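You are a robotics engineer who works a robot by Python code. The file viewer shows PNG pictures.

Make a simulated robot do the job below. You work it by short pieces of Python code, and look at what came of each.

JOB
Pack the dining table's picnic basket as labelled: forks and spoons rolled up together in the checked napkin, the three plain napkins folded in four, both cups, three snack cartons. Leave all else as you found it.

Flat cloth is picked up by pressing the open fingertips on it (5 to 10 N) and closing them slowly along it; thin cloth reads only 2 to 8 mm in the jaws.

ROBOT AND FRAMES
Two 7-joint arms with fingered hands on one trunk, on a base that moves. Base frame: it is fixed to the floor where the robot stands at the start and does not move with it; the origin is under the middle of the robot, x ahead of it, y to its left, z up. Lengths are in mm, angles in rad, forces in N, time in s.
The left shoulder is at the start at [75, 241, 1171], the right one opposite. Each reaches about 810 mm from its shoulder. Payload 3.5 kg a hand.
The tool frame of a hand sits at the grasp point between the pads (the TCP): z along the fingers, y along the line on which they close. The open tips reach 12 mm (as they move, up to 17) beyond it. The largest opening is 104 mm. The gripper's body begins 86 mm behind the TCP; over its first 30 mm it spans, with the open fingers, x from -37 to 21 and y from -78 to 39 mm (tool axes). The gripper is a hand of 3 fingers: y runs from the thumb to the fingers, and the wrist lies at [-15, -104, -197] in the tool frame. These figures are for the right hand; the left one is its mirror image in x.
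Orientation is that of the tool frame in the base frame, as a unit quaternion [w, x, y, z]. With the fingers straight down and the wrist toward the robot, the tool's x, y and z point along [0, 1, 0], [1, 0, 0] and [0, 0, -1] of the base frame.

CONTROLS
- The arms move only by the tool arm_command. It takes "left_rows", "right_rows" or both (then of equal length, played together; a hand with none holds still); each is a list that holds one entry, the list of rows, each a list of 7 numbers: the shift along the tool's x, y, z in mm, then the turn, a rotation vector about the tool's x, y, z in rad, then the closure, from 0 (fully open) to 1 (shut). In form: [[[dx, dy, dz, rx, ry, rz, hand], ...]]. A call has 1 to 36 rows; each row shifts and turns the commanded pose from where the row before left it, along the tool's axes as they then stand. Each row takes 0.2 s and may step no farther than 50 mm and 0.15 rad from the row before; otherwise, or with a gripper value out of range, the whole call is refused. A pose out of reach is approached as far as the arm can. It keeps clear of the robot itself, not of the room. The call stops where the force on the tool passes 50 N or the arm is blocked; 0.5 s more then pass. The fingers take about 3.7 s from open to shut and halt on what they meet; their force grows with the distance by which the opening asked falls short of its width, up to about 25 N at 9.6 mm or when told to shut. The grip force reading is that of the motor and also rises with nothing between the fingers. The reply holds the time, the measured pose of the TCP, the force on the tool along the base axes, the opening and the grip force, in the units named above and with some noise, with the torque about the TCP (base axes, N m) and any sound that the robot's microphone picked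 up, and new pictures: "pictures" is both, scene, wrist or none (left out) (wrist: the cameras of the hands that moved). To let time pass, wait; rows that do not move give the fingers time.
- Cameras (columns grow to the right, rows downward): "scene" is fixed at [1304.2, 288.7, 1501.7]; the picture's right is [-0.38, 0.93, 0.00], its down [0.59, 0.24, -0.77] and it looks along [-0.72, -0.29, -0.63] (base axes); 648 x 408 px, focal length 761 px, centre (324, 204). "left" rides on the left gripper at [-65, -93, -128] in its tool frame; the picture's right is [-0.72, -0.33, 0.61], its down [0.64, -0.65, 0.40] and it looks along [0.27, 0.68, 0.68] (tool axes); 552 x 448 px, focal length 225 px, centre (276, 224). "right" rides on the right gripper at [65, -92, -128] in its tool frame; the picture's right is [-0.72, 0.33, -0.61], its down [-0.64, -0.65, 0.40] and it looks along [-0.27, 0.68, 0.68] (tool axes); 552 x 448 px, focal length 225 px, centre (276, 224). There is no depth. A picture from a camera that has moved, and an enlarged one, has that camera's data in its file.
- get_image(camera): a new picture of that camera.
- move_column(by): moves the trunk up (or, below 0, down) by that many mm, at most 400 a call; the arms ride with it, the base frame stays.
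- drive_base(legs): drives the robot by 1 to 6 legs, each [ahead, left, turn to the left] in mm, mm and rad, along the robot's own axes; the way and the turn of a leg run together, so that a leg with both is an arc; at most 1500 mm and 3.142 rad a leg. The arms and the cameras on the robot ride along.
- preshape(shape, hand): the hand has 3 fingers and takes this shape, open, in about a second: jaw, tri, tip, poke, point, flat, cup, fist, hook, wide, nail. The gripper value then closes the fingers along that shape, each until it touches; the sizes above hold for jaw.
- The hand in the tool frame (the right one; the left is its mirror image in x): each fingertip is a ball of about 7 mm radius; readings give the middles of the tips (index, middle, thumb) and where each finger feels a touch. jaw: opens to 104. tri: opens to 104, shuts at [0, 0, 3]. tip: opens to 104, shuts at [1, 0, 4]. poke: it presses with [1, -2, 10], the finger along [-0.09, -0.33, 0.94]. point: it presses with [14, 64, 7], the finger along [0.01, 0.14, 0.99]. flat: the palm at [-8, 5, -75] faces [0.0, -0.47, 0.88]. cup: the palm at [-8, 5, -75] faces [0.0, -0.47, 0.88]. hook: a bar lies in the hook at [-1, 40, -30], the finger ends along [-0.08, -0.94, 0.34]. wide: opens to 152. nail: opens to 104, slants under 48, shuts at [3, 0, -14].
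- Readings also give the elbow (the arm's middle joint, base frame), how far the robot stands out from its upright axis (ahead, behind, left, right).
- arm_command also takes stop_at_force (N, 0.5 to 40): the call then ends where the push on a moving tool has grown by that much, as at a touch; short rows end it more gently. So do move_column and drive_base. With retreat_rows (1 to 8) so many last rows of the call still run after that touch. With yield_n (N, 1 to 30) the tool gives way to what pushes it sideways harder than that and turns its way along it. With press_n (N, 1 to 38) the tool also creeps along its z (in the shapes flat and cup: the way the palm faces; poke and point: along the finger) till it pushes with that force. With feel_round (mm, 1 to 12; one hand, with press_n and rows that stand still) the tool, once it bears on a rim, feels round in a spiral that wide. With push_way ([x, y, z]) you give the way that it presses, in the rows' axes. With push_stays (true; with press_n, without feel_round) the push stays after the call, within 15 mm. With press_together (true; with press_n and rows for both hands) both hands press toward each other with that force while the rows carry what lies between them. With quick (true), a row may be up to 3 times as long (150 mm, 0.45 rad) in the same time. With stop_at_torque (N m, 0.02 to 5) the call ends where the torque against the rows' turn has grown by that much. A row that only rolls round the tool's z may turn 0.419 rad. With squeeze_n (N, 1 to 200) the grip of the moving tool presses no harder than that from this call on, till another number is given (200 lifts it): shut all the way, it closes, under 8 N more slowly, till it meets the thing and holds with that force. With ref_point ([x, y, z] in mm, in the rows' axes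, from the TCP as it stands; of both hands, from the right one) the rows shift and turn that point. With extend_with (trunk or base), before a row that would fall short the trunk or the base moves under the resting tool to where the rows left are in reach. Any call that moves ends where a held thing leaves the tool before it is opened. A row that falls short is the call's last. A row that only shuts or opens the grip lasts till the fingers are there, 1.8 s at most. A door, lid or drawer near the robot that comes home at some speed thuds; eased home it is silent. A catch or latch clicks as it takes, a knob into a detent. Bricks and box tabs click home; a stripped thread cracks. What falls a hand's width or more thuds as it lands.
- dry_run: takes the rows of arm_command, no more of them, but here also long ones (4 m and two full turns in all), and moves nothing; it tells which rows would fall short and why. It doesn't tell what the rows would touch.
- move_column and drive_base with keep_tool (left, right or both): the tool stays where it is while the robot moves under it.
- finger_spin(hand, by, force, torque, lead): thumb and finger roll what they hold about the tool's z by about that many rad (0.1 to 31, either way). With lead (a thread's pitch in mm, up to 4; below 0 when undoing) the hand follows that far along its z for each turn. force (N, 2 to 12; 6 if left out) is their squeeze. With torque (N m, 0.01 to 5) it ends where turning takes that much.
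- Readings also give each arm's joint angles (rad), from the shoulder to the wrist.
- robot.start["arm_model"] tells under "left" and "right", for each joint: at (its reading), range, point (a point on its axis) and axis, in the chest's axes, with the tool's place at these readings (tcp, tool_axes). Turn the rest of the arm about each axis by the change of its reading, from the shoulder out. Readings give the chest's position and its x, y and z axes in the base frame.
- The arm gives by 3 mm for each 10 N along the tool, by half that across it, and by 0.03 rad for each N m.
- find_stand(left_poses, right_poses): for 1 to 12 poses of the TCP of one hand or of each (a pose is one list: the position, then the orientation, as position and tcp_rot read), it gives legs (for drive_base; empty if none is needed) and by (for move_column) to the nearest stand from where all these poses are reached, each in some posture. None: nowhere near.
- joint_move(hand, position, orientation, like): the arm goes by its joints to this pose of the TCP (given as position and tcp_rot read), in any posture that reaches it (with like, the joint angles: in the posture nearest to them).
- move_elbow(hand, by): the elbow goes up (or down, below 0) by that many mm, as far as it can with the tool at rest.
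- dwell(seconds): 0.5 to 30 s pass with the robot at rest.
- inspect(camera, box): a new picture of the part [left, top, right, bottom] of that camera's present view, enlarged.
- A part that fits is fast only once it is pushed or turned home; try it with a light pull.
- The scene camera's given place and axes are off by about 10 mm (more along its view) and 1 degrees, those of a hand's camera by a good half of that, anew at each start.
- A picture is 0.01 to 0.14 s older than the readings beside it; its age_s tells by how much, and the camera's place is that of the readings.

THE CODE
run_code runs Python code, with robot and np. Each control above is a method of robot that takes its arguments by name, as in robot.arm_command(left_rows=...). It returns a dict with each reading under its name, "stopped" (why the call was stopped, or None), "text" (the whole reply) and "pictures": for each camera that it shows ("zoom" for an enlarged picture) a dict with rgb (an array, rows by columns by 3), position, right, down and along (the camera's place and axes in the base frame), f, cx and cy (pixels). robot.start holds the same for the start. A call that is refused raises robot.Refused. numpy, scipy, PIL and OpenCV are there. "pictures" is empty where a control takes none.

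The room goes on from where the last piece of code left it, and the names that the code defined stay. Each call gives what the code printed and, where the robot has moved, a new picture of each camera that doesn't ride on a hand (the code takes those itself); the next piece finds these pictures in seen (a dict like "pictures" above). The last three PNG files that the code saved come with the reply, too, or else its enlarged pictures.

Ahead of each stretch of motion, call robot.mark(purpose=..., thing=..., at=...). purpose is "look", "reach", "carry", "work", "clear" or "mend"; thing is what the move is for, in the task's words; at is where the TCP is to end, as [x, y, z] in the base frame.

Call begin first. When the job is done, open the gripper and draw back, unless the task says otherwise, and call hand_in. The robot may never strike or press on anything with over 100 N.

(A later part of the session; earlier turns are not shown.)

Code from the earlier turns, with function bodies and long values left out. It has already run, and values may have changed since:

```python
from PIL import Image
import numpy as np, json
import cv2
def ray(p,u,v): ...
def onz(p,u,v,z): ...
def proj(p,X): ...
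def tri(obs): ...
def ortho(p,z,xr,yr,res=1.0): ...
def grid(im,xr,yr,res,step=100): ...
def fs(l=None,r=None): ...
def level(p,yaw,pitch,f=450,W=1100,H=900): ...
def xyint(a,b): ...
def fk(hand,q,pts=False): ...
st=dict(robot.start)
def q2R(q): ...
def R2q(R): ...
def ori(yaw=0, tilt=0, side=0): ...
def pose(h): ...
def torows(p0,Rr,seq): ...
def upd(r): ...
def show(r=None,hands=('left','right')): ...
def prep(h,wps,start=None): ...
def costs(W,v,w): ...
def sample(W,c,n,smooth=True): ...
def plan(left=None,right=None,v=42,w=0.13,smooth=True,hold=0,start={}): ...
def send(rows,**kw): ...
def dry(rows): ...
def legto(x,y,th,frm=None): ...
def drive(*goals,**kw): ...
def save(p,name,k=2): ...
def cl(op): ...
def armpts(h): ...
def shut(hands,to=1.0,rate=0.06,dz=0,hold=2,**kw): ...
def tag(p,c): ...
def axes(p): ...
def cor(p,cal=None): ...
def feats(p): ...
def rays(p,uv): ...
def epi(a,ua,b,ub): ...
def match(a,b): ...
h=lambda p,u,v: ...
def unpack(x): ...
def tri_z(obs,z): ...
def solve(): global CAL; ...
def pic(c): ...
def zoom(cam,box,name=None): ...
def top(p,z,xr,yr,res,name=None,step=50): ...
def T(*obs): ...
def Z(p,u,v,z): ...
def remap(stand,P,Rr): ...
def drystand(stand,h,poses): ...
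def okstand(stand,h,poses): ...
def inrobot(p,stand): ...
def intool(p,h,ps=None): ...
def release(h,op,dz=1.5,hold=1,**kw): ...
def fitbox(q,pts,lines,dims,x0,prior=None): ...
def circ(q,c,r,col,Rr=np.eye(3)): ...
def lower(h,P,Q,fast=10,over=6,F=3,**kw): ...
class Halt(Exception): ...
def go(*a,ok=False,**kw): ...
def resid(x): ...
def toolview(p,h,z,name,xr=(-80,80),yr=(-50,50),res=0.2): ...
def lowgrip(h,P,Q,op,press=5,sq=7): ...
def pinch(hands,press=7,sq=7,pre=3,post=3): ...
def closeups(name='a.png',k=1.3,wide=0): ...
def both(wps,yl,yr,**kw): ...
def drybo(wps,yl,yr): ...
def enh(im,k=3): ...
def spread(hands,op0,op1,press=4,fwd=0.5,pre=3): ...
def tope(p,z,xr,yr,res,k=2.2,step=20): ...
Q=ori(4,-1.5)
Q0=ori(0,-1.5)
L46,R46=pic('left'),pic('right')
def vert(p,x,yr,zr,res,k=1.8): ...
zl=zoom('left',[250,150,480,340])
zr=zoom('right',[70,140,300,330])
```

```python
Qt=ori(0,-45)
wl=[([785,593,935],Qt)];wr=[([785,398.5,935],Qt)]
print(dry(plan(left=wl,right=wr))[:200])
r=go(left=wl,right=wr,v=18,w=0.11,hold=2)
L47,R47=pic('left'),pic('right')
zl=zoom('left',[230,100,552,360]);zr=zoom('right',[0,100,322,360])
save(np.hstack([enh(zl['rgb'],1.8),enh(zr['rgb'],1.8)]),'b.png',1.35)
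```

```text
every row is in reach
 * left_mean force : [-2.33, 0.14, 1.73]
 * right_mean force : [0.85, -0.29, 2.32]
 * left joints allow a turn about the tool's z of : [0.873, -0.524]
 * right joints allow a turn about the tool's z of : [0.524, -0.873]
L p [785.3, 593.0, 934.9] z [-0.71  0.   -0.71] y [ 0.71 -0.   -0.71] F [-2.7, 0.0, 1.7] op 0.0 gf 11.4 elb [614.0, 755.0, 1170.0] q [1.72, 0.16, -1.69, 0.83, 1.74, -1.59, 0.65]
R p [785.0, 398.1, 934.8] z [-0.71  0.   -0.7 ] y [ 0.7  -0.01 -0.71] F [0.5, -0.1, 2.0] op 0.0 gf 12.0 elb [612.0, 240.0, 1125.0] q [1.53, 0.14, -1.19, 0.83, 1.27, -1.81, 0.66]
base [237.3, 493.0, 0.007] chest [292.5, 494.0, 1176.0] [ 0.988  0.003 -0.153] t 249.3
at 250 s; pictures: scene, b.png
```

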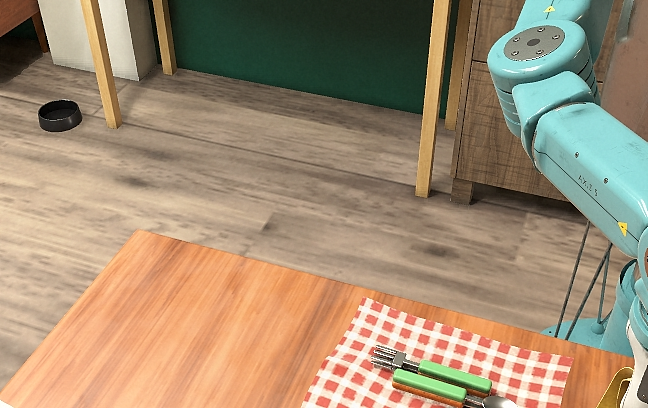

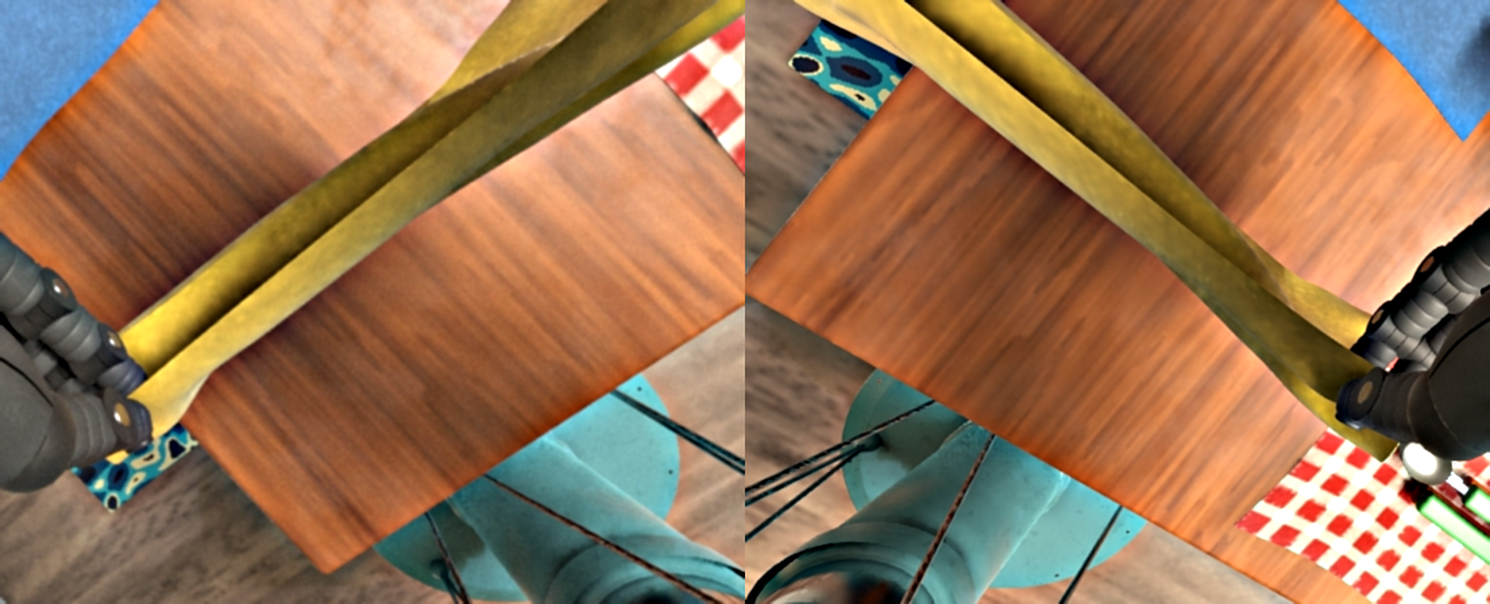

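```python
zs=zoom('scene',[560,340,648,408]);save(zs,'a.png',1.6)
xr=(700,900);yr=(340,660)
save(np.vstack([tope(L47,900,xr,yr,0.35),tope(R47,900,xr,yr,0.35)]),'b.png',1)
```

```text
at 250 s; pictures: a.png, b.png
```

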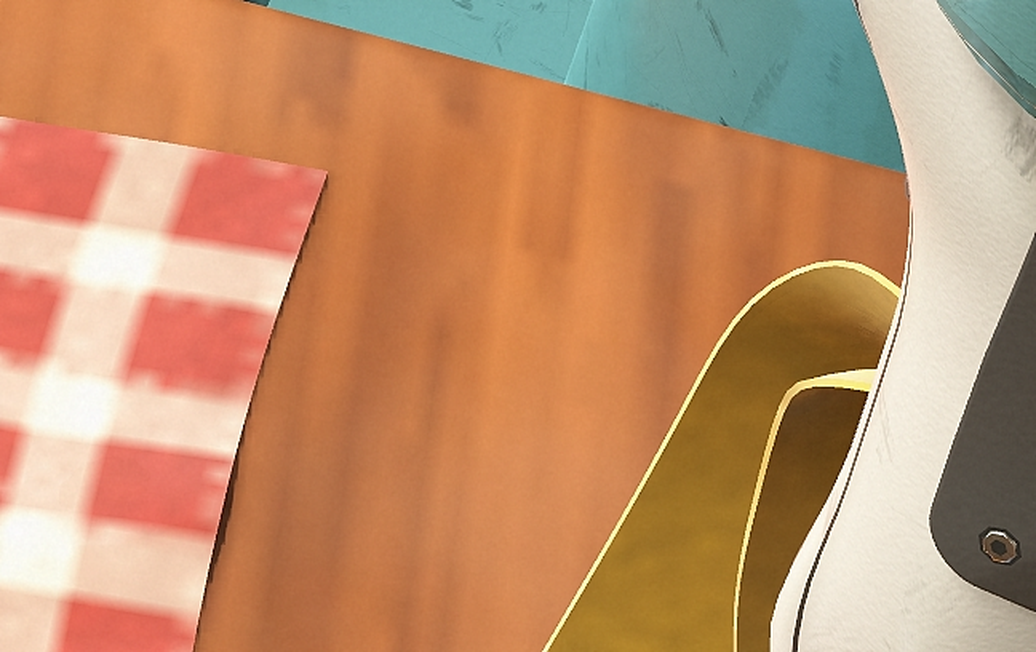

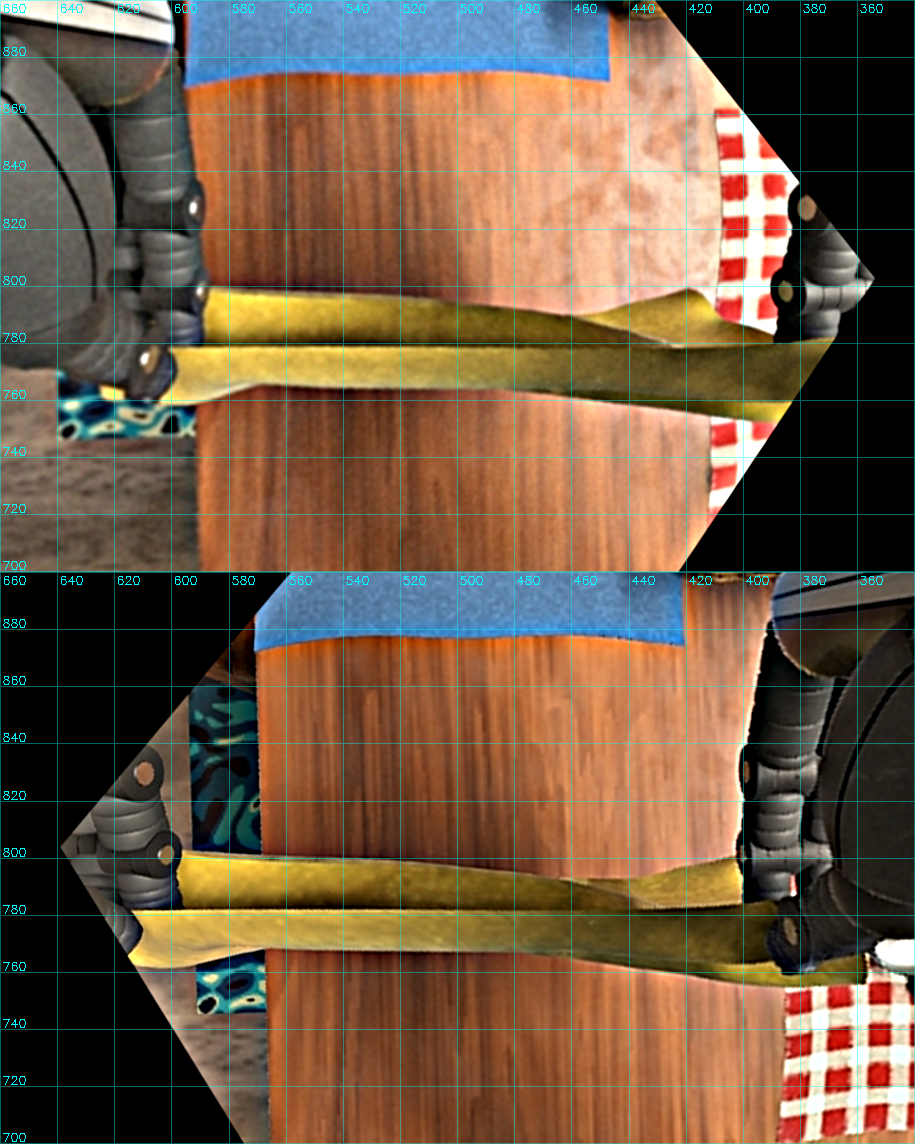

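```python
robot.mark(purpose='mend',thing='yellow napkin',at=[655,398,797])
wps=[(790,915,-30),(750,885,-15),(700,835,8),(660,797,25)]
print(drybo(wps,593,398.5)[:300])
r=both(wps,593,398.5,v=16,w=0.1)
L48,R48=pic('left'),pic('right')
xr=(620,860);yr=(340,660)
save(np.vstack([tope(L48,773,xr,yr,0.4),tope(R48,773,xr,yr,0.4)]),'b.png',1)
zl=zoom('left',[230,100,552,360]);zr=zoom('right',[0,100,322,360])
save(np.hstack([enh(zl['rgb'],1.8),enh(zr['rgb'],1.8)]),'a.png',1.35)
```

```text
every row is in reach
 * left joints allow a turn about the tool's z of : [1.745, -0.524]
 * right joints allow a turn about the tool's z of : [1.396, -1.92]
L p [660.3, 593.8, 797.0] z [ 0.42  0.   -0.91] y [0.91 0.   0.42] F [2.3, -4.5, -1.6] op 0.0 gf 11.4 elb [569.0, 843.0, 1058.0] q [1.36, 0.44, -2.22, 2.17, -0.16, -1.74, 2.13]
R p [660.7, 398.2, 796.2] z [ 0.43 -0.   -0.9 ] y [0.9  0.   0.43] F [0.7, 2.0, -2.3] op 0.0 gf 12.1 elb [496.0, 109.0, 981.0] q [0.93, 0.6, -1.75, 2.16, -0.41, -1.63, 1.71]
base [237.3, 493.0, 0.007] chest [292.3, 493.9, 1177.0] [ 0.988  0.003 -0.152] t 253.8
at 254 s; pictures: scene, b.png, a.png
```

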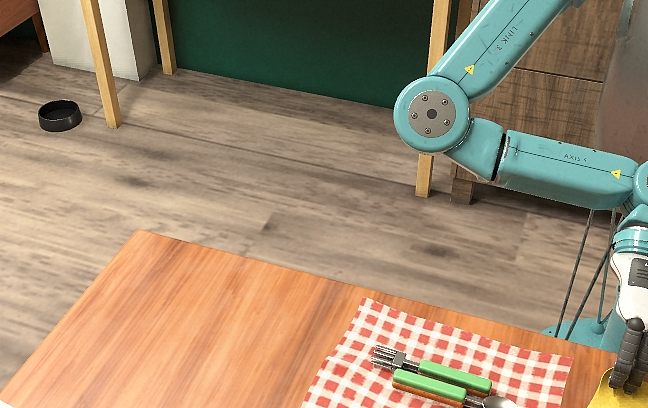

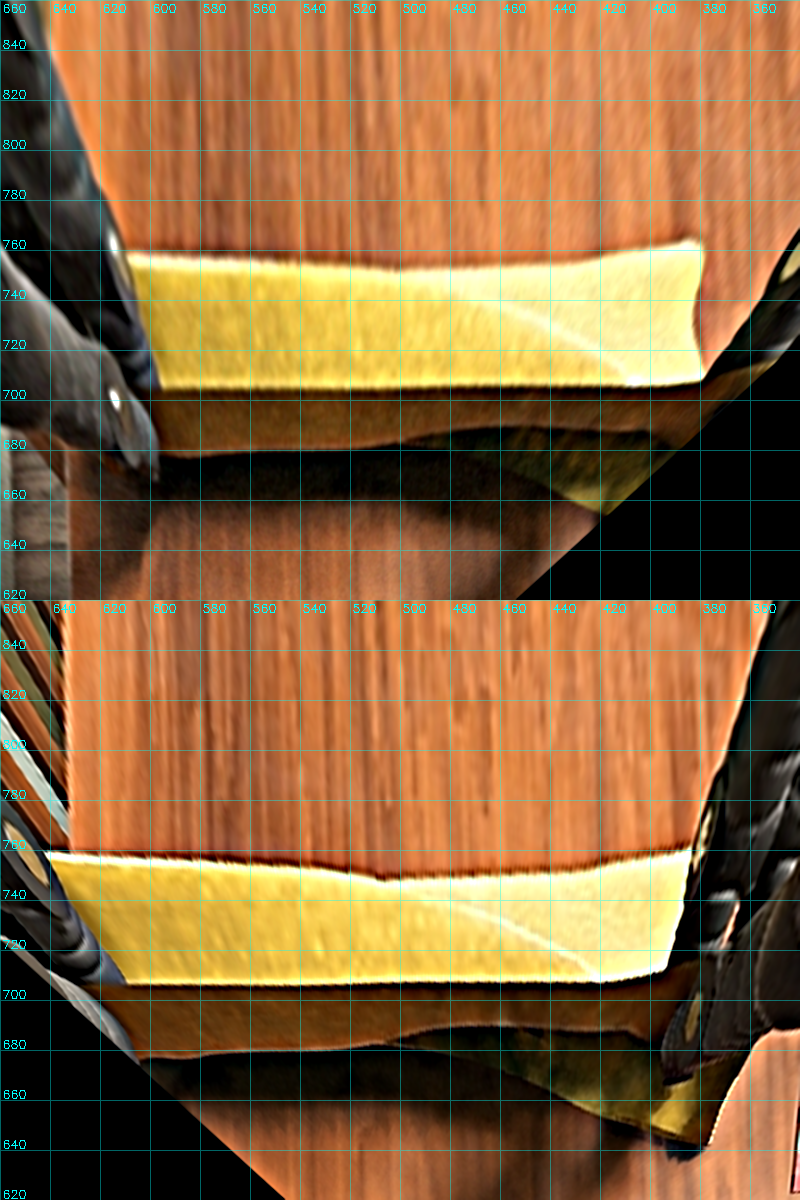

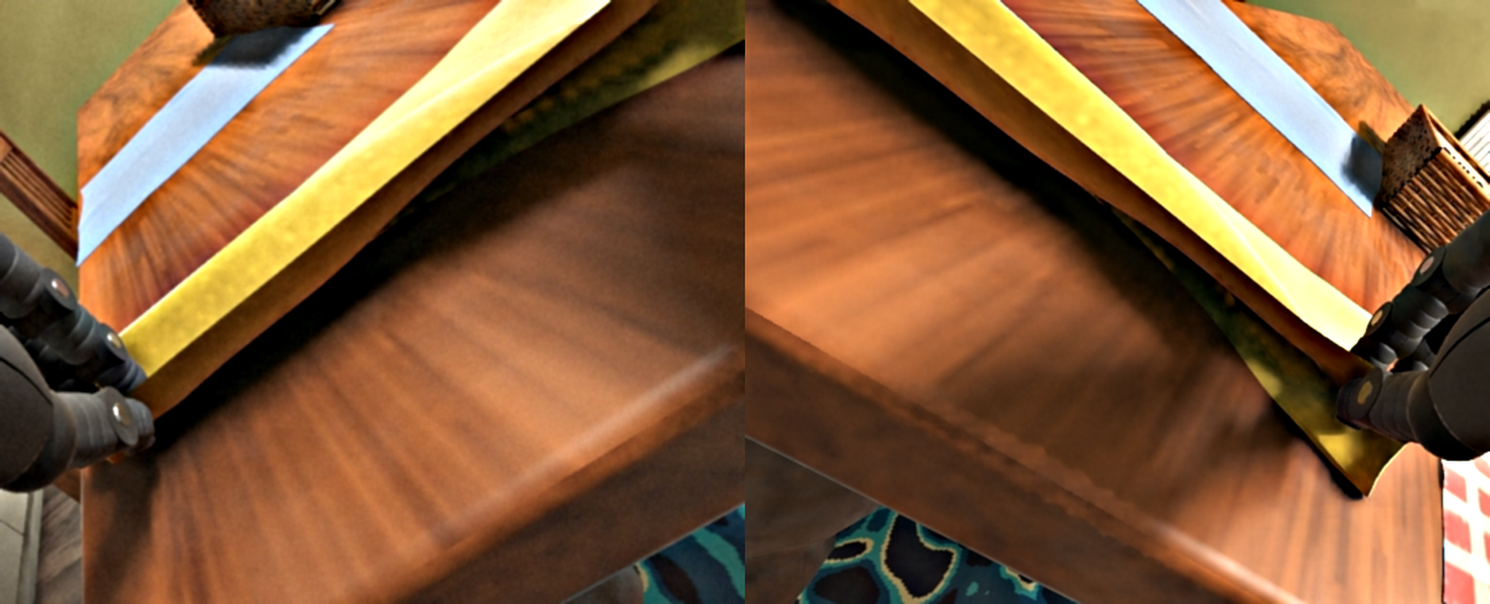

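```python
robot.mark(purpose='look',thing='yellow napkin',at=[650,398,797])
r=both([(650,797,-25)],593,398.5,v=16,w=0.12)
L49,R49=pic('left'),pic('right')
xr=(600,820);yr=(340,660)
save(np.vstack([tope(L49,773,xr,yr,0.35),tope(R49,773,xr,yr,0.35)]),'b.png',1)
zl=zoom('left',[230,40,552,330]);zr=zoom('right',[0,40,322,330])
save(np.hstack([enh(zl['rgb'],1.8),enh(zr['rgb'],1.8)]),'a.png',1.35)
zs=zoom('scene',[560,330,648,408]);save(zs,'c.png',1.3)
```

```text
* left joints allow a turn about the tool's z of : [2.793, -2.269]
 * right joints allow a turn about the tool's z of : [2.269, -2.793]
L p [650.0, 592.6, 797.0] z [-0.42 -0.   -0.91] y [ 0.91  0.   -0.42] F [-0.7, 0.1, 0.9] op 0.0 gf 12.4 elb [581.0, 862.0, 1123.0] q [1.57, 0.52, -1.92, 1.91, 1.07, -1.2, 1.54]
R p [649.7, 398.1, 798.1] z [-0.43  0.   -0.9 ] y [ 0.9   0.   -0.43] F [0.5, -0.8, 1.1] op 0.0 gf 12.0 elb [542.0, 120.0, 1027.0] q [1.14, 0.55, -1.39, 1.91, 0.86, -1.54, 1.31]
base [237.3, 493.0, 0.007] chest [292.2, 494.1, 1176.5] [ 0.988  0.003 -0.152] t 256.2
at 256 s; pictures: scene, b.png, a.png, c.png
```

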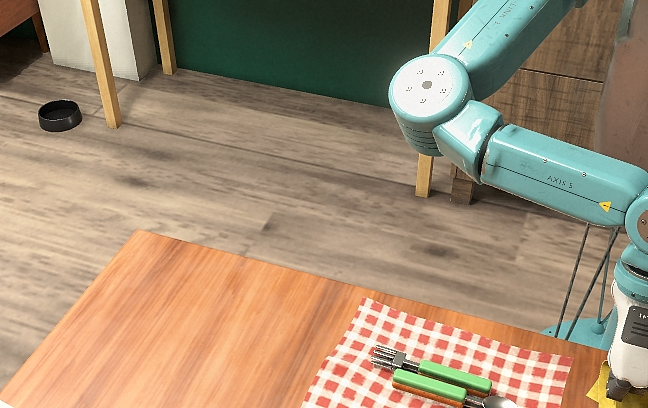

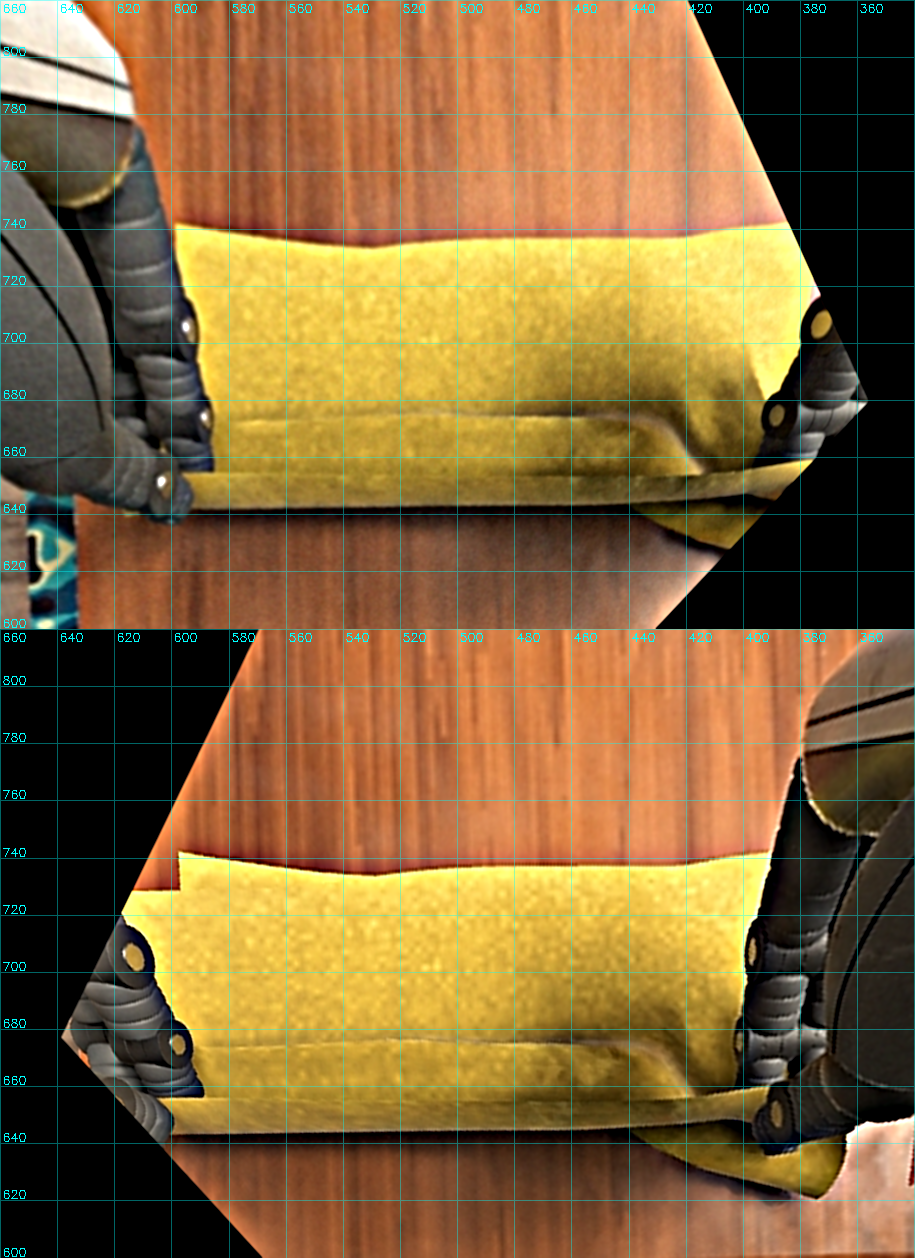

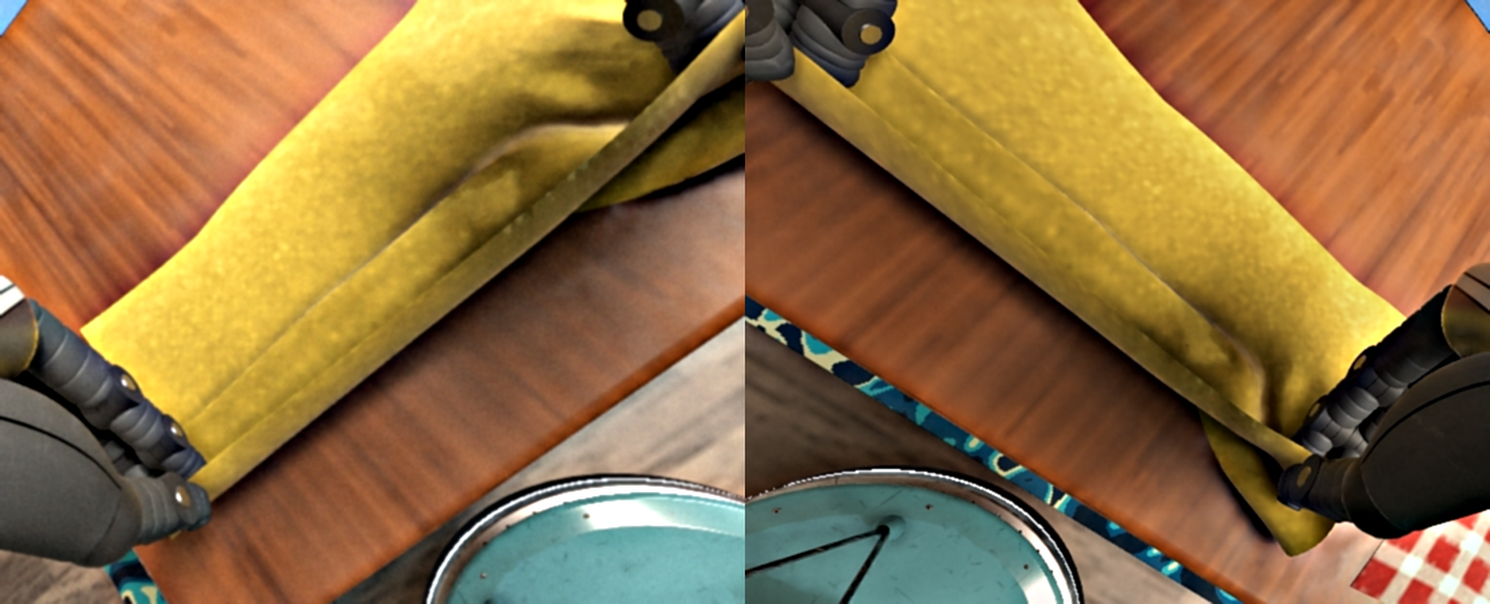

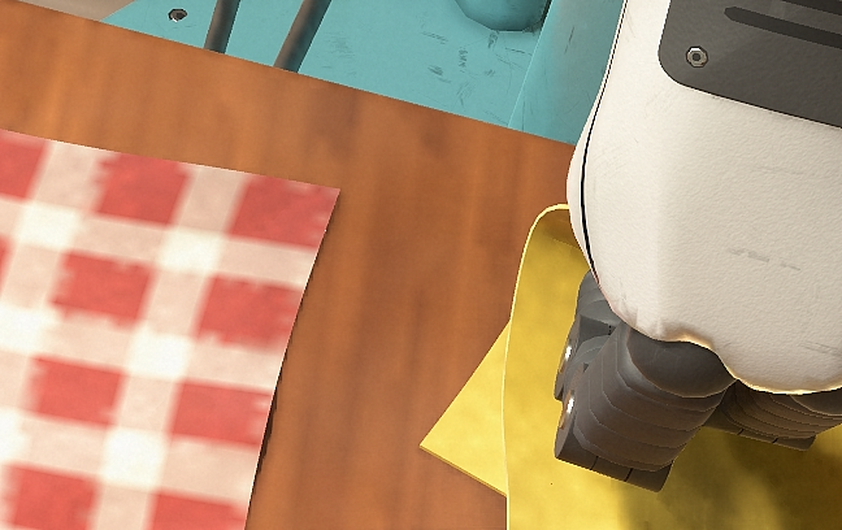

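```python
print(st.keys())
pl=pic('left'); pr=pic('right'); ps=pic('scene')
save(pl,'l.png',2); save(pr,'r.png',2); save(ps,'s.png',2)
```

```text
dict_keys(['stopped', 'text', 'clock', 'left_position', 'left_tcp_rot', 'left_contact_force', 'left_ft_torque', 'left_opening', 'left_finger_force', 'left_shape', 'left_fingertips', 'left_joint angles', 'left_elbow', 'right_position', 'right_tcp_rot', 'right_contact_force', 'right_ft_torque', 'right_opening', 'right_finger_force', 'right_shape', 'right_fingertips', 'right_joint angles', 'right_elbow', 'trunk travel left (down, up)', 'robot x, y, heading', 'stands out', 'chest position', 'chest axes', 'pictures', 'arm_model', "left joints allow a turn about the tool's z of", "right joints allow a turn about the tool's z of", 'cut short', 'left_touch', 'stopped in row 5 (left hand)', 'left_mean force', 'right_mean force', 'right_touch', 'stopped in row 6 (right hand)', 'stopped in row 3 (right hand)', 'stopped in row 5 (right hand)', 'heard', 'stopped in row 8 (right hand)', 'stopped in row 28 (right hand)', 'stopped in row 4 (right hand)', 'stopped in row 7 (right hand)'])
at 256 s; pictures: l.png, r.png, s.png
```

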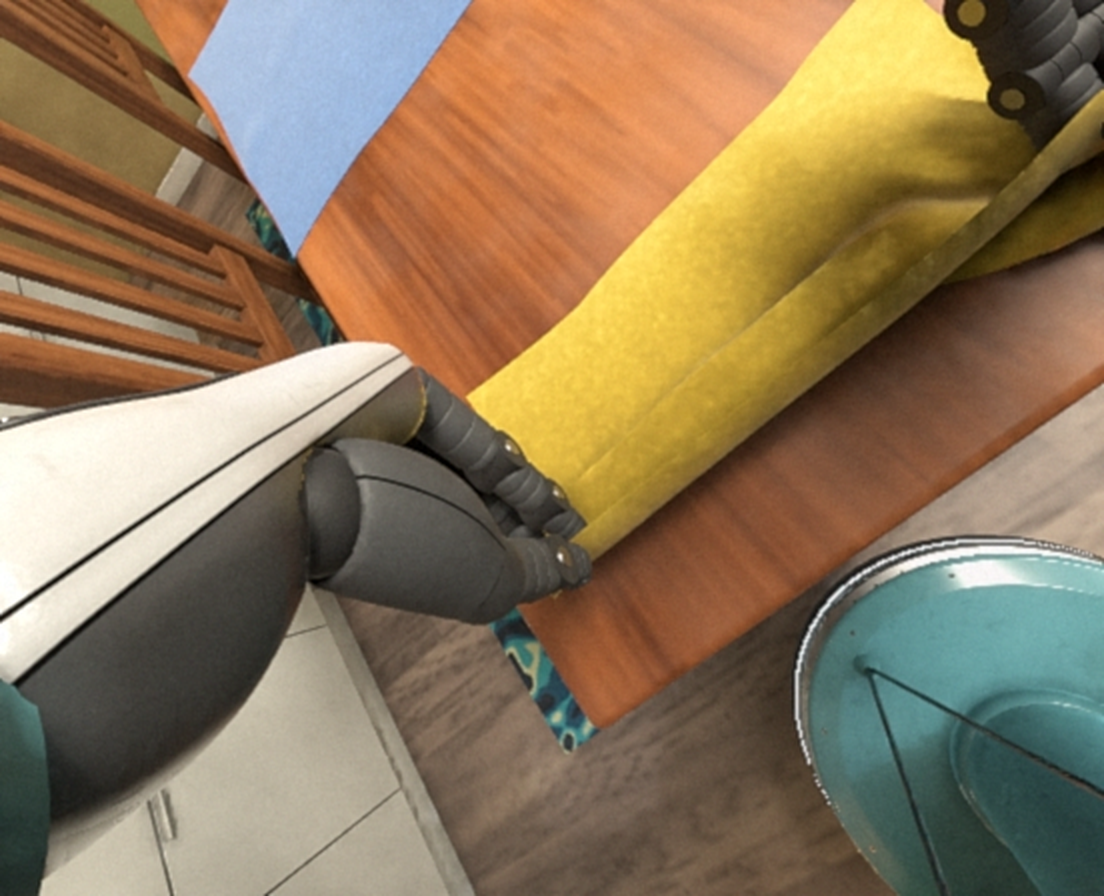

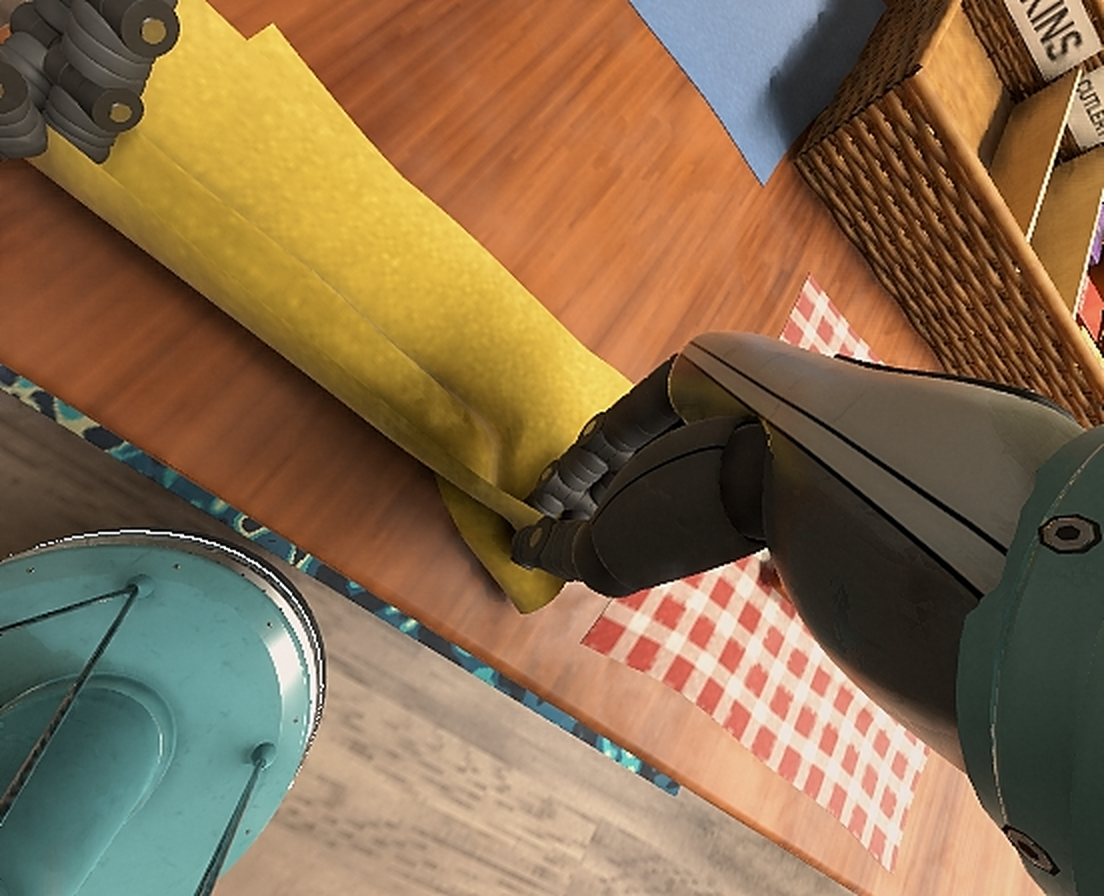

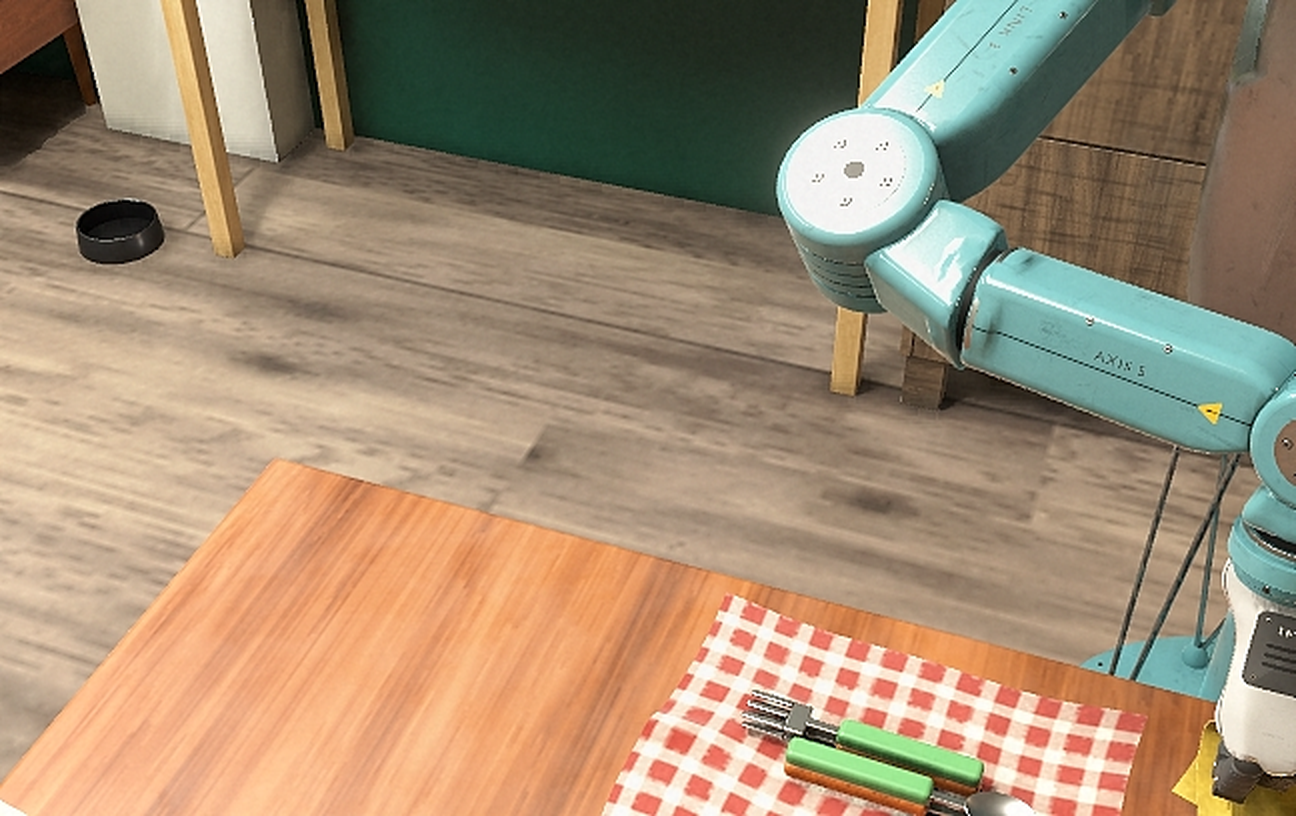

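```python
a=tope(pl,771,(590,800),(330,660),0.5); b=tope(pr,771,(590,800),(330,660),0.5)
Image.fromarray(np.vstack([a,b])).save('a.png')
zl=zoom('left',[230,0,552,300]); zr=zoom('right',[0,0,330,320])
Image.fromarray(enh(zl['rgb'],2)).save('l.png'); Image.fromarray(enh(zr['rgb'],2)).save('r.png')
```

```text
at 256 s; pictures: a.png, l.png, r.png
```

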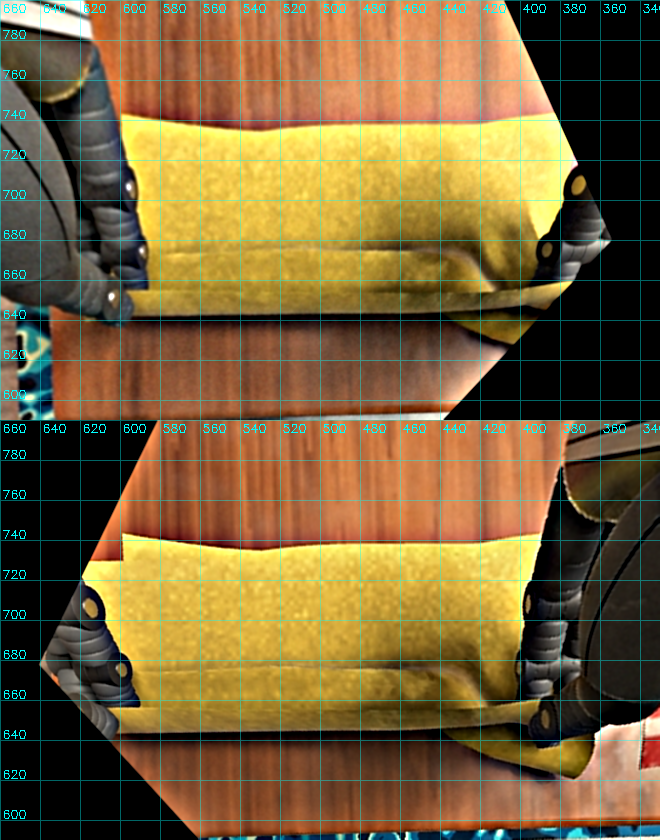

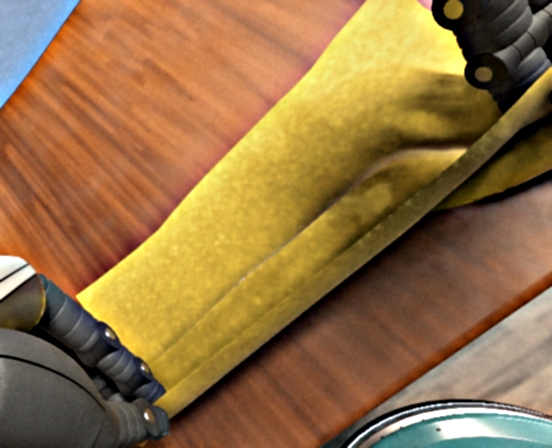

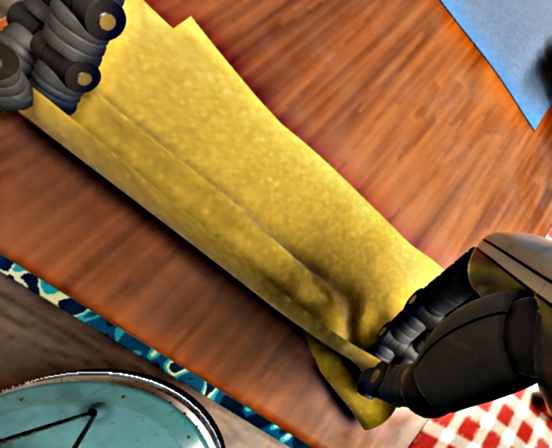

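```python
robot.mark(purpose='mend',thing='yellow napkin',at=[830,495,950])
r=both([(690,880,-15),(750,940,-5),(830,950,0)],592.6,398,v=30,hold=2,squeeze_n=12)
pl=pic('left'); pr=pic('right')
save(pl,'l.png',2); save(pr,'r.png',2)
a=vert(pl,830,(330,660),(760,980),0.5); b=vert(pr,830,(330,660),(760,980),0.5)
Image.fromarray(np.vstack([np.array(a),np.array(b)])).save('a.png')
```

```text
* left_mean force : [0.81, -1.56, -0.34]
 * right_mean force : [-0.16, 0.61, -0.93]
 * left joints allow a turn about the tool's z of : [1.92, -1.745]
 * right joints allow a turn about the tool's z of : [1.745, -1.92]
L p [830.9, 592.1, 949.3] z [-0.01  0.   -1.  ] y [ 1.   -0.   -0.01] F [0.4, -1.3, -0.4] op 0.0 gf 11.0 elb [592.0, 847.0, 1195.0] q [1.82, 0.47, -1.79, 1.65, 1.02, -1.18, 1.34]
R p [830.6, 397.7, 949.3] z [-0.  0. -1.] y [ 1.  0. -0.] F [-0.4, 0.9, -1.2] op 0.0 gf 12.5 elb [586.0, 145.0, 1102.0] q [1.44, 0.46, -1.27, 1.66, 0.74, -1.47, 1.11]
base [237.3, 493.0, 0.007] chest [292.1, 493.8, 1177.0] [ 0.988  0.003 -0.152] t 258.9
at 259 s; pictures: scene, l.png, r.png, a.png
```

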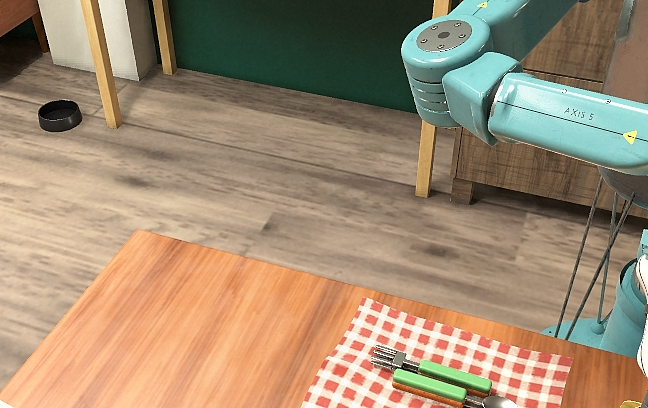

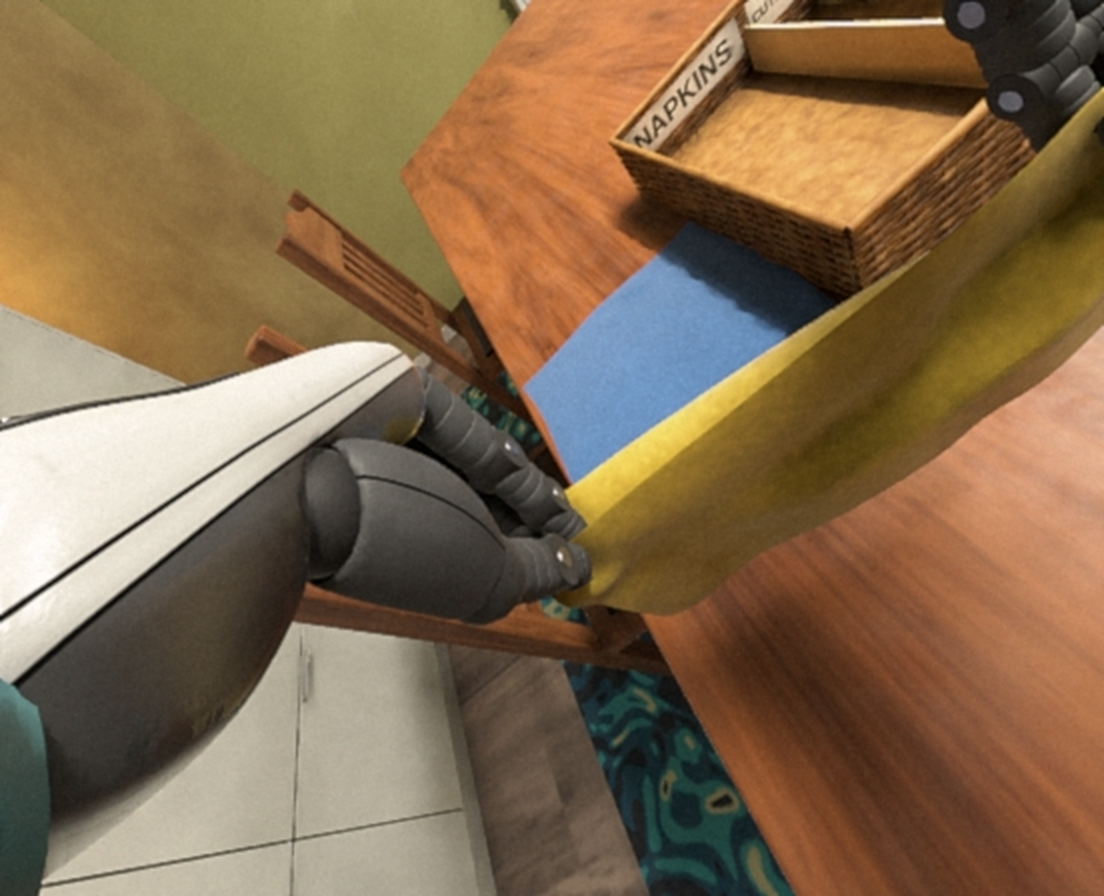

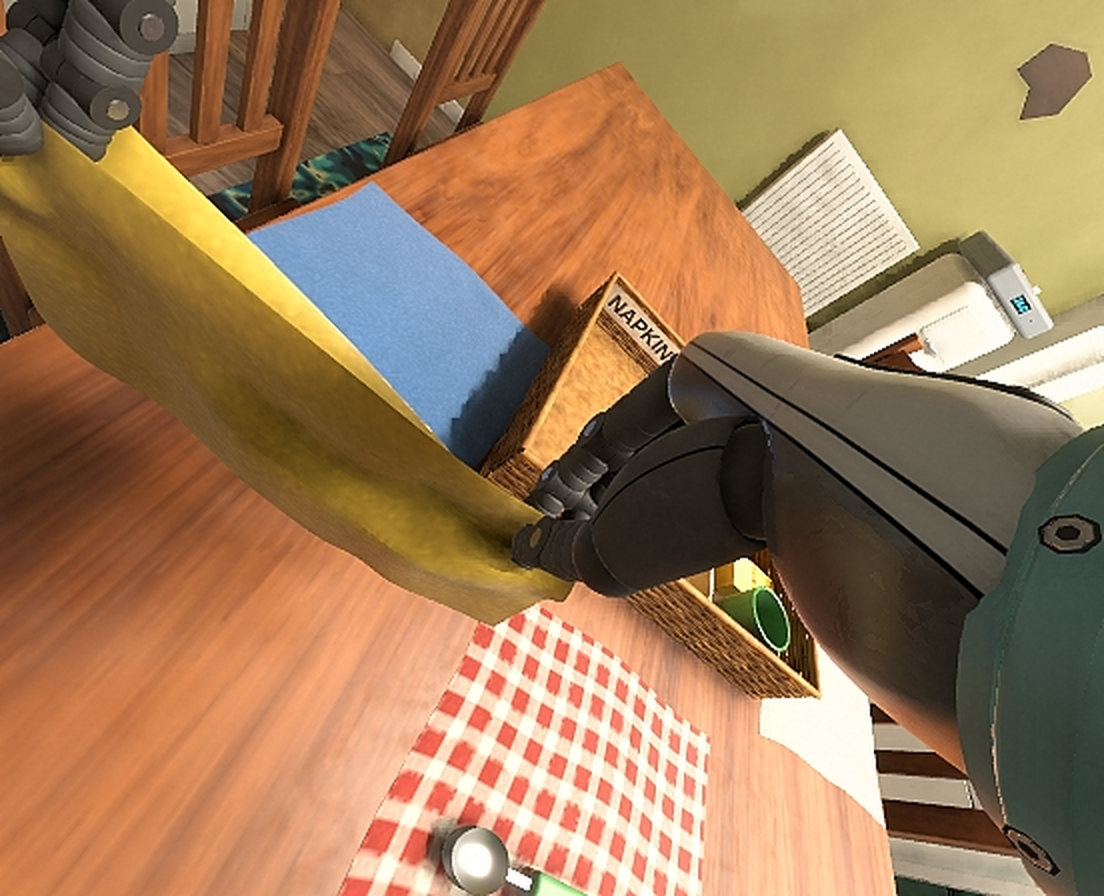

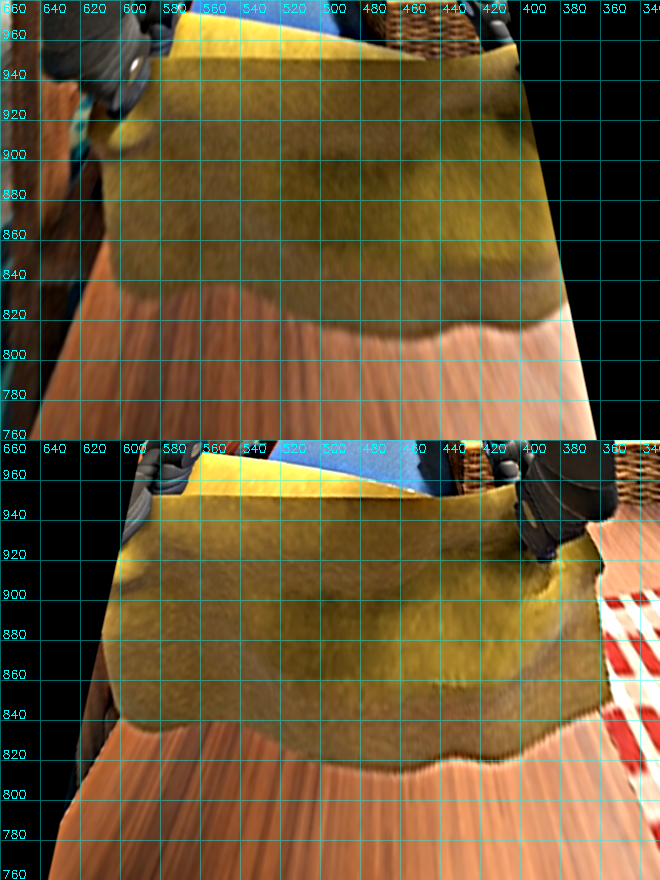

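```python
zl=zoom('left',[260,120,460,320]); zr=zoom('right',[130,150,330,330]); zr2=zoom('right',[0,30,180,240]); zl2=zoom('left',[400,20,552,230])
def up(im,k): return np.array(Image.fromarray(im).resize((int(im.shape[1]*k),int(im.shape[0]*k)),Image.LANCZOS))
def gam(im,g=0.7): return (255*(im/255.)**g).astype(np.uint8)
def cat(ims,H=640):
    return np.hstack([up(i,H/i.shape[0])[:H-1] for i in ims])
Image.fromarray(cat([enh(zl['rgb'],2.5),enh(zl2['rgb'],2.5)])).save('l.png')
Image.fromarray(cat([enh(zr2['rgb'],2.5),enh(zr['rgb'],2.5)])).save('r.png')
```

```text
at 259 s; pictures: l.png, r.png
```

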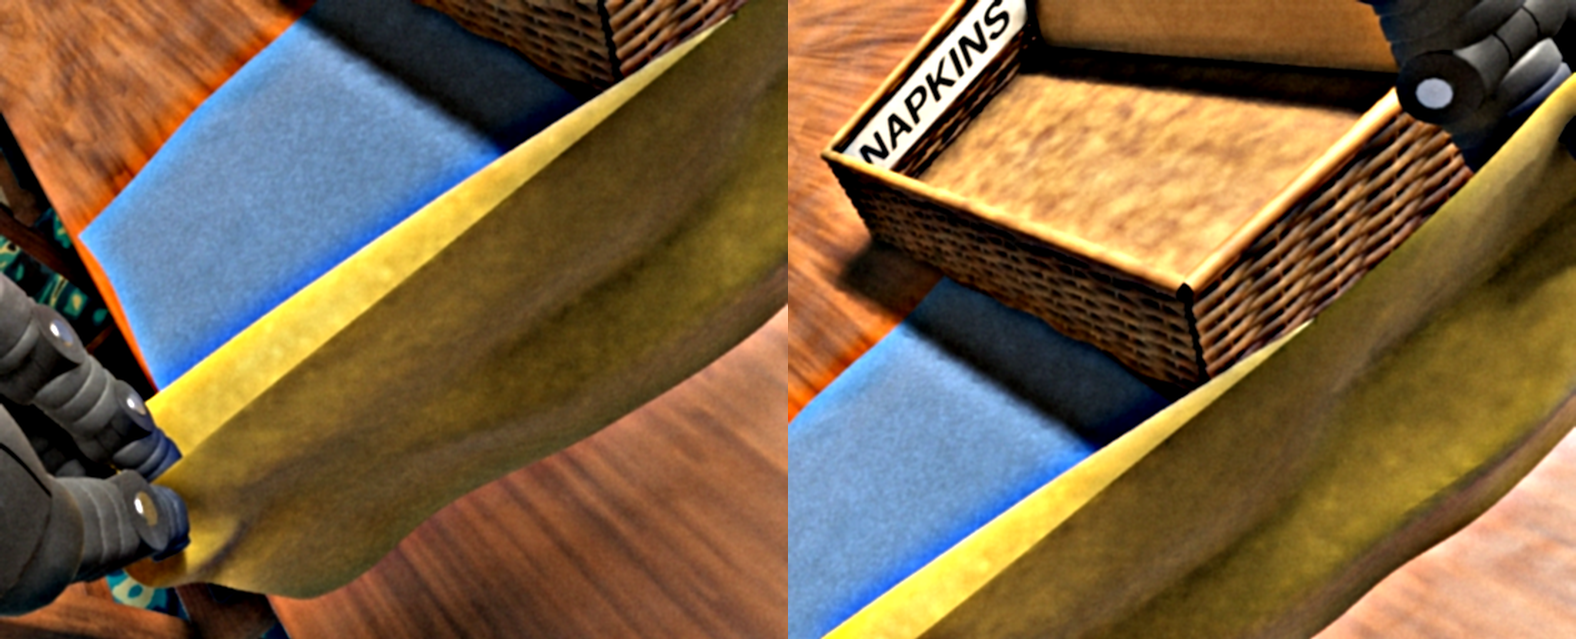

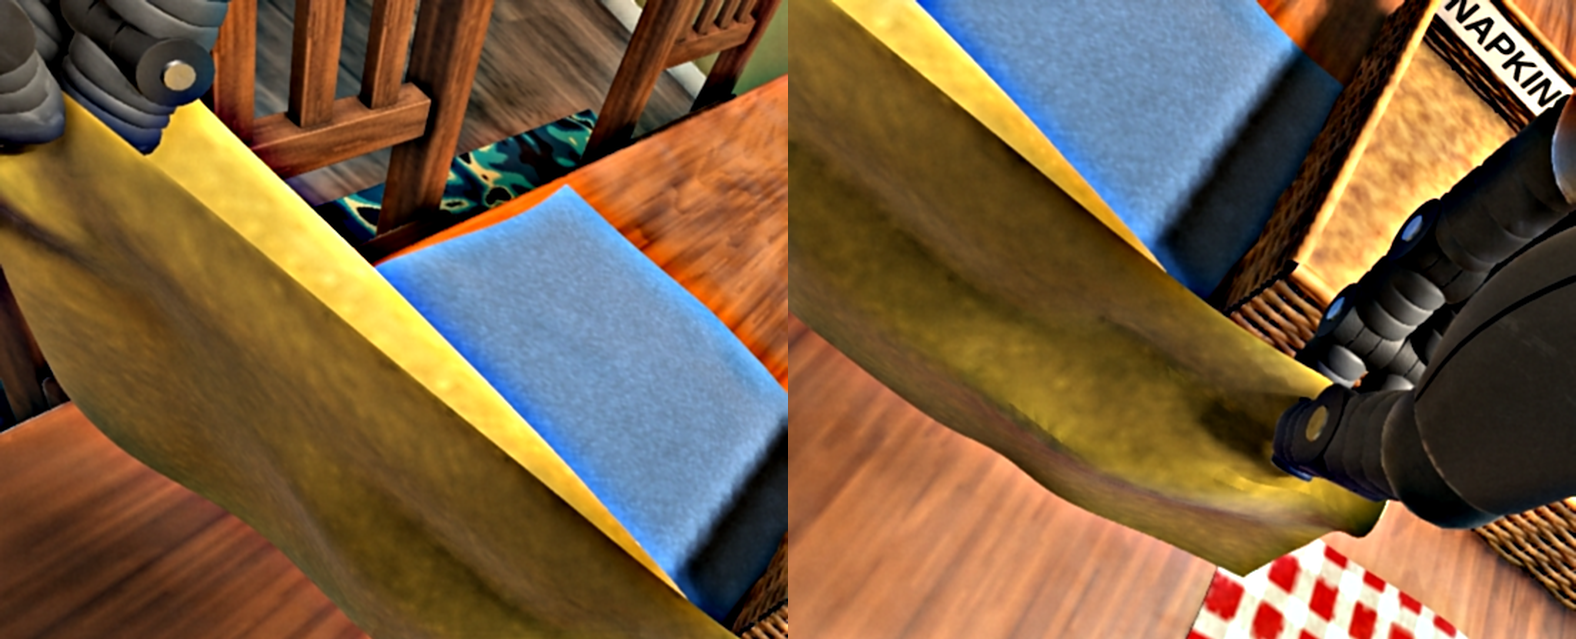

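```python
r=upd(robot.dwell(seconds=3))
pl2=pic('left'); pr2=pic('right')
a=vert(pl2,830,(330,660),(760,980),0.5); b=vert(pr2,830,(330,660),(760,980),0.5)
Image.fromarray(np.vstack([np.array(a),np.array(b)])).save('a.png')
d=np.abs(cv2.GaussianBlur(pr2['rgb'].astype(float),(0,0),1)-cv2.GaussianBlur(pr['rgb'].astype(float),(0,0),1)).max(2)
Image.fromarray(np.clip(d*5,0,255).astype(np.uint8)).save('d.png')
```

```text
at 262 s; pictures: scene, a.png, d.png
```

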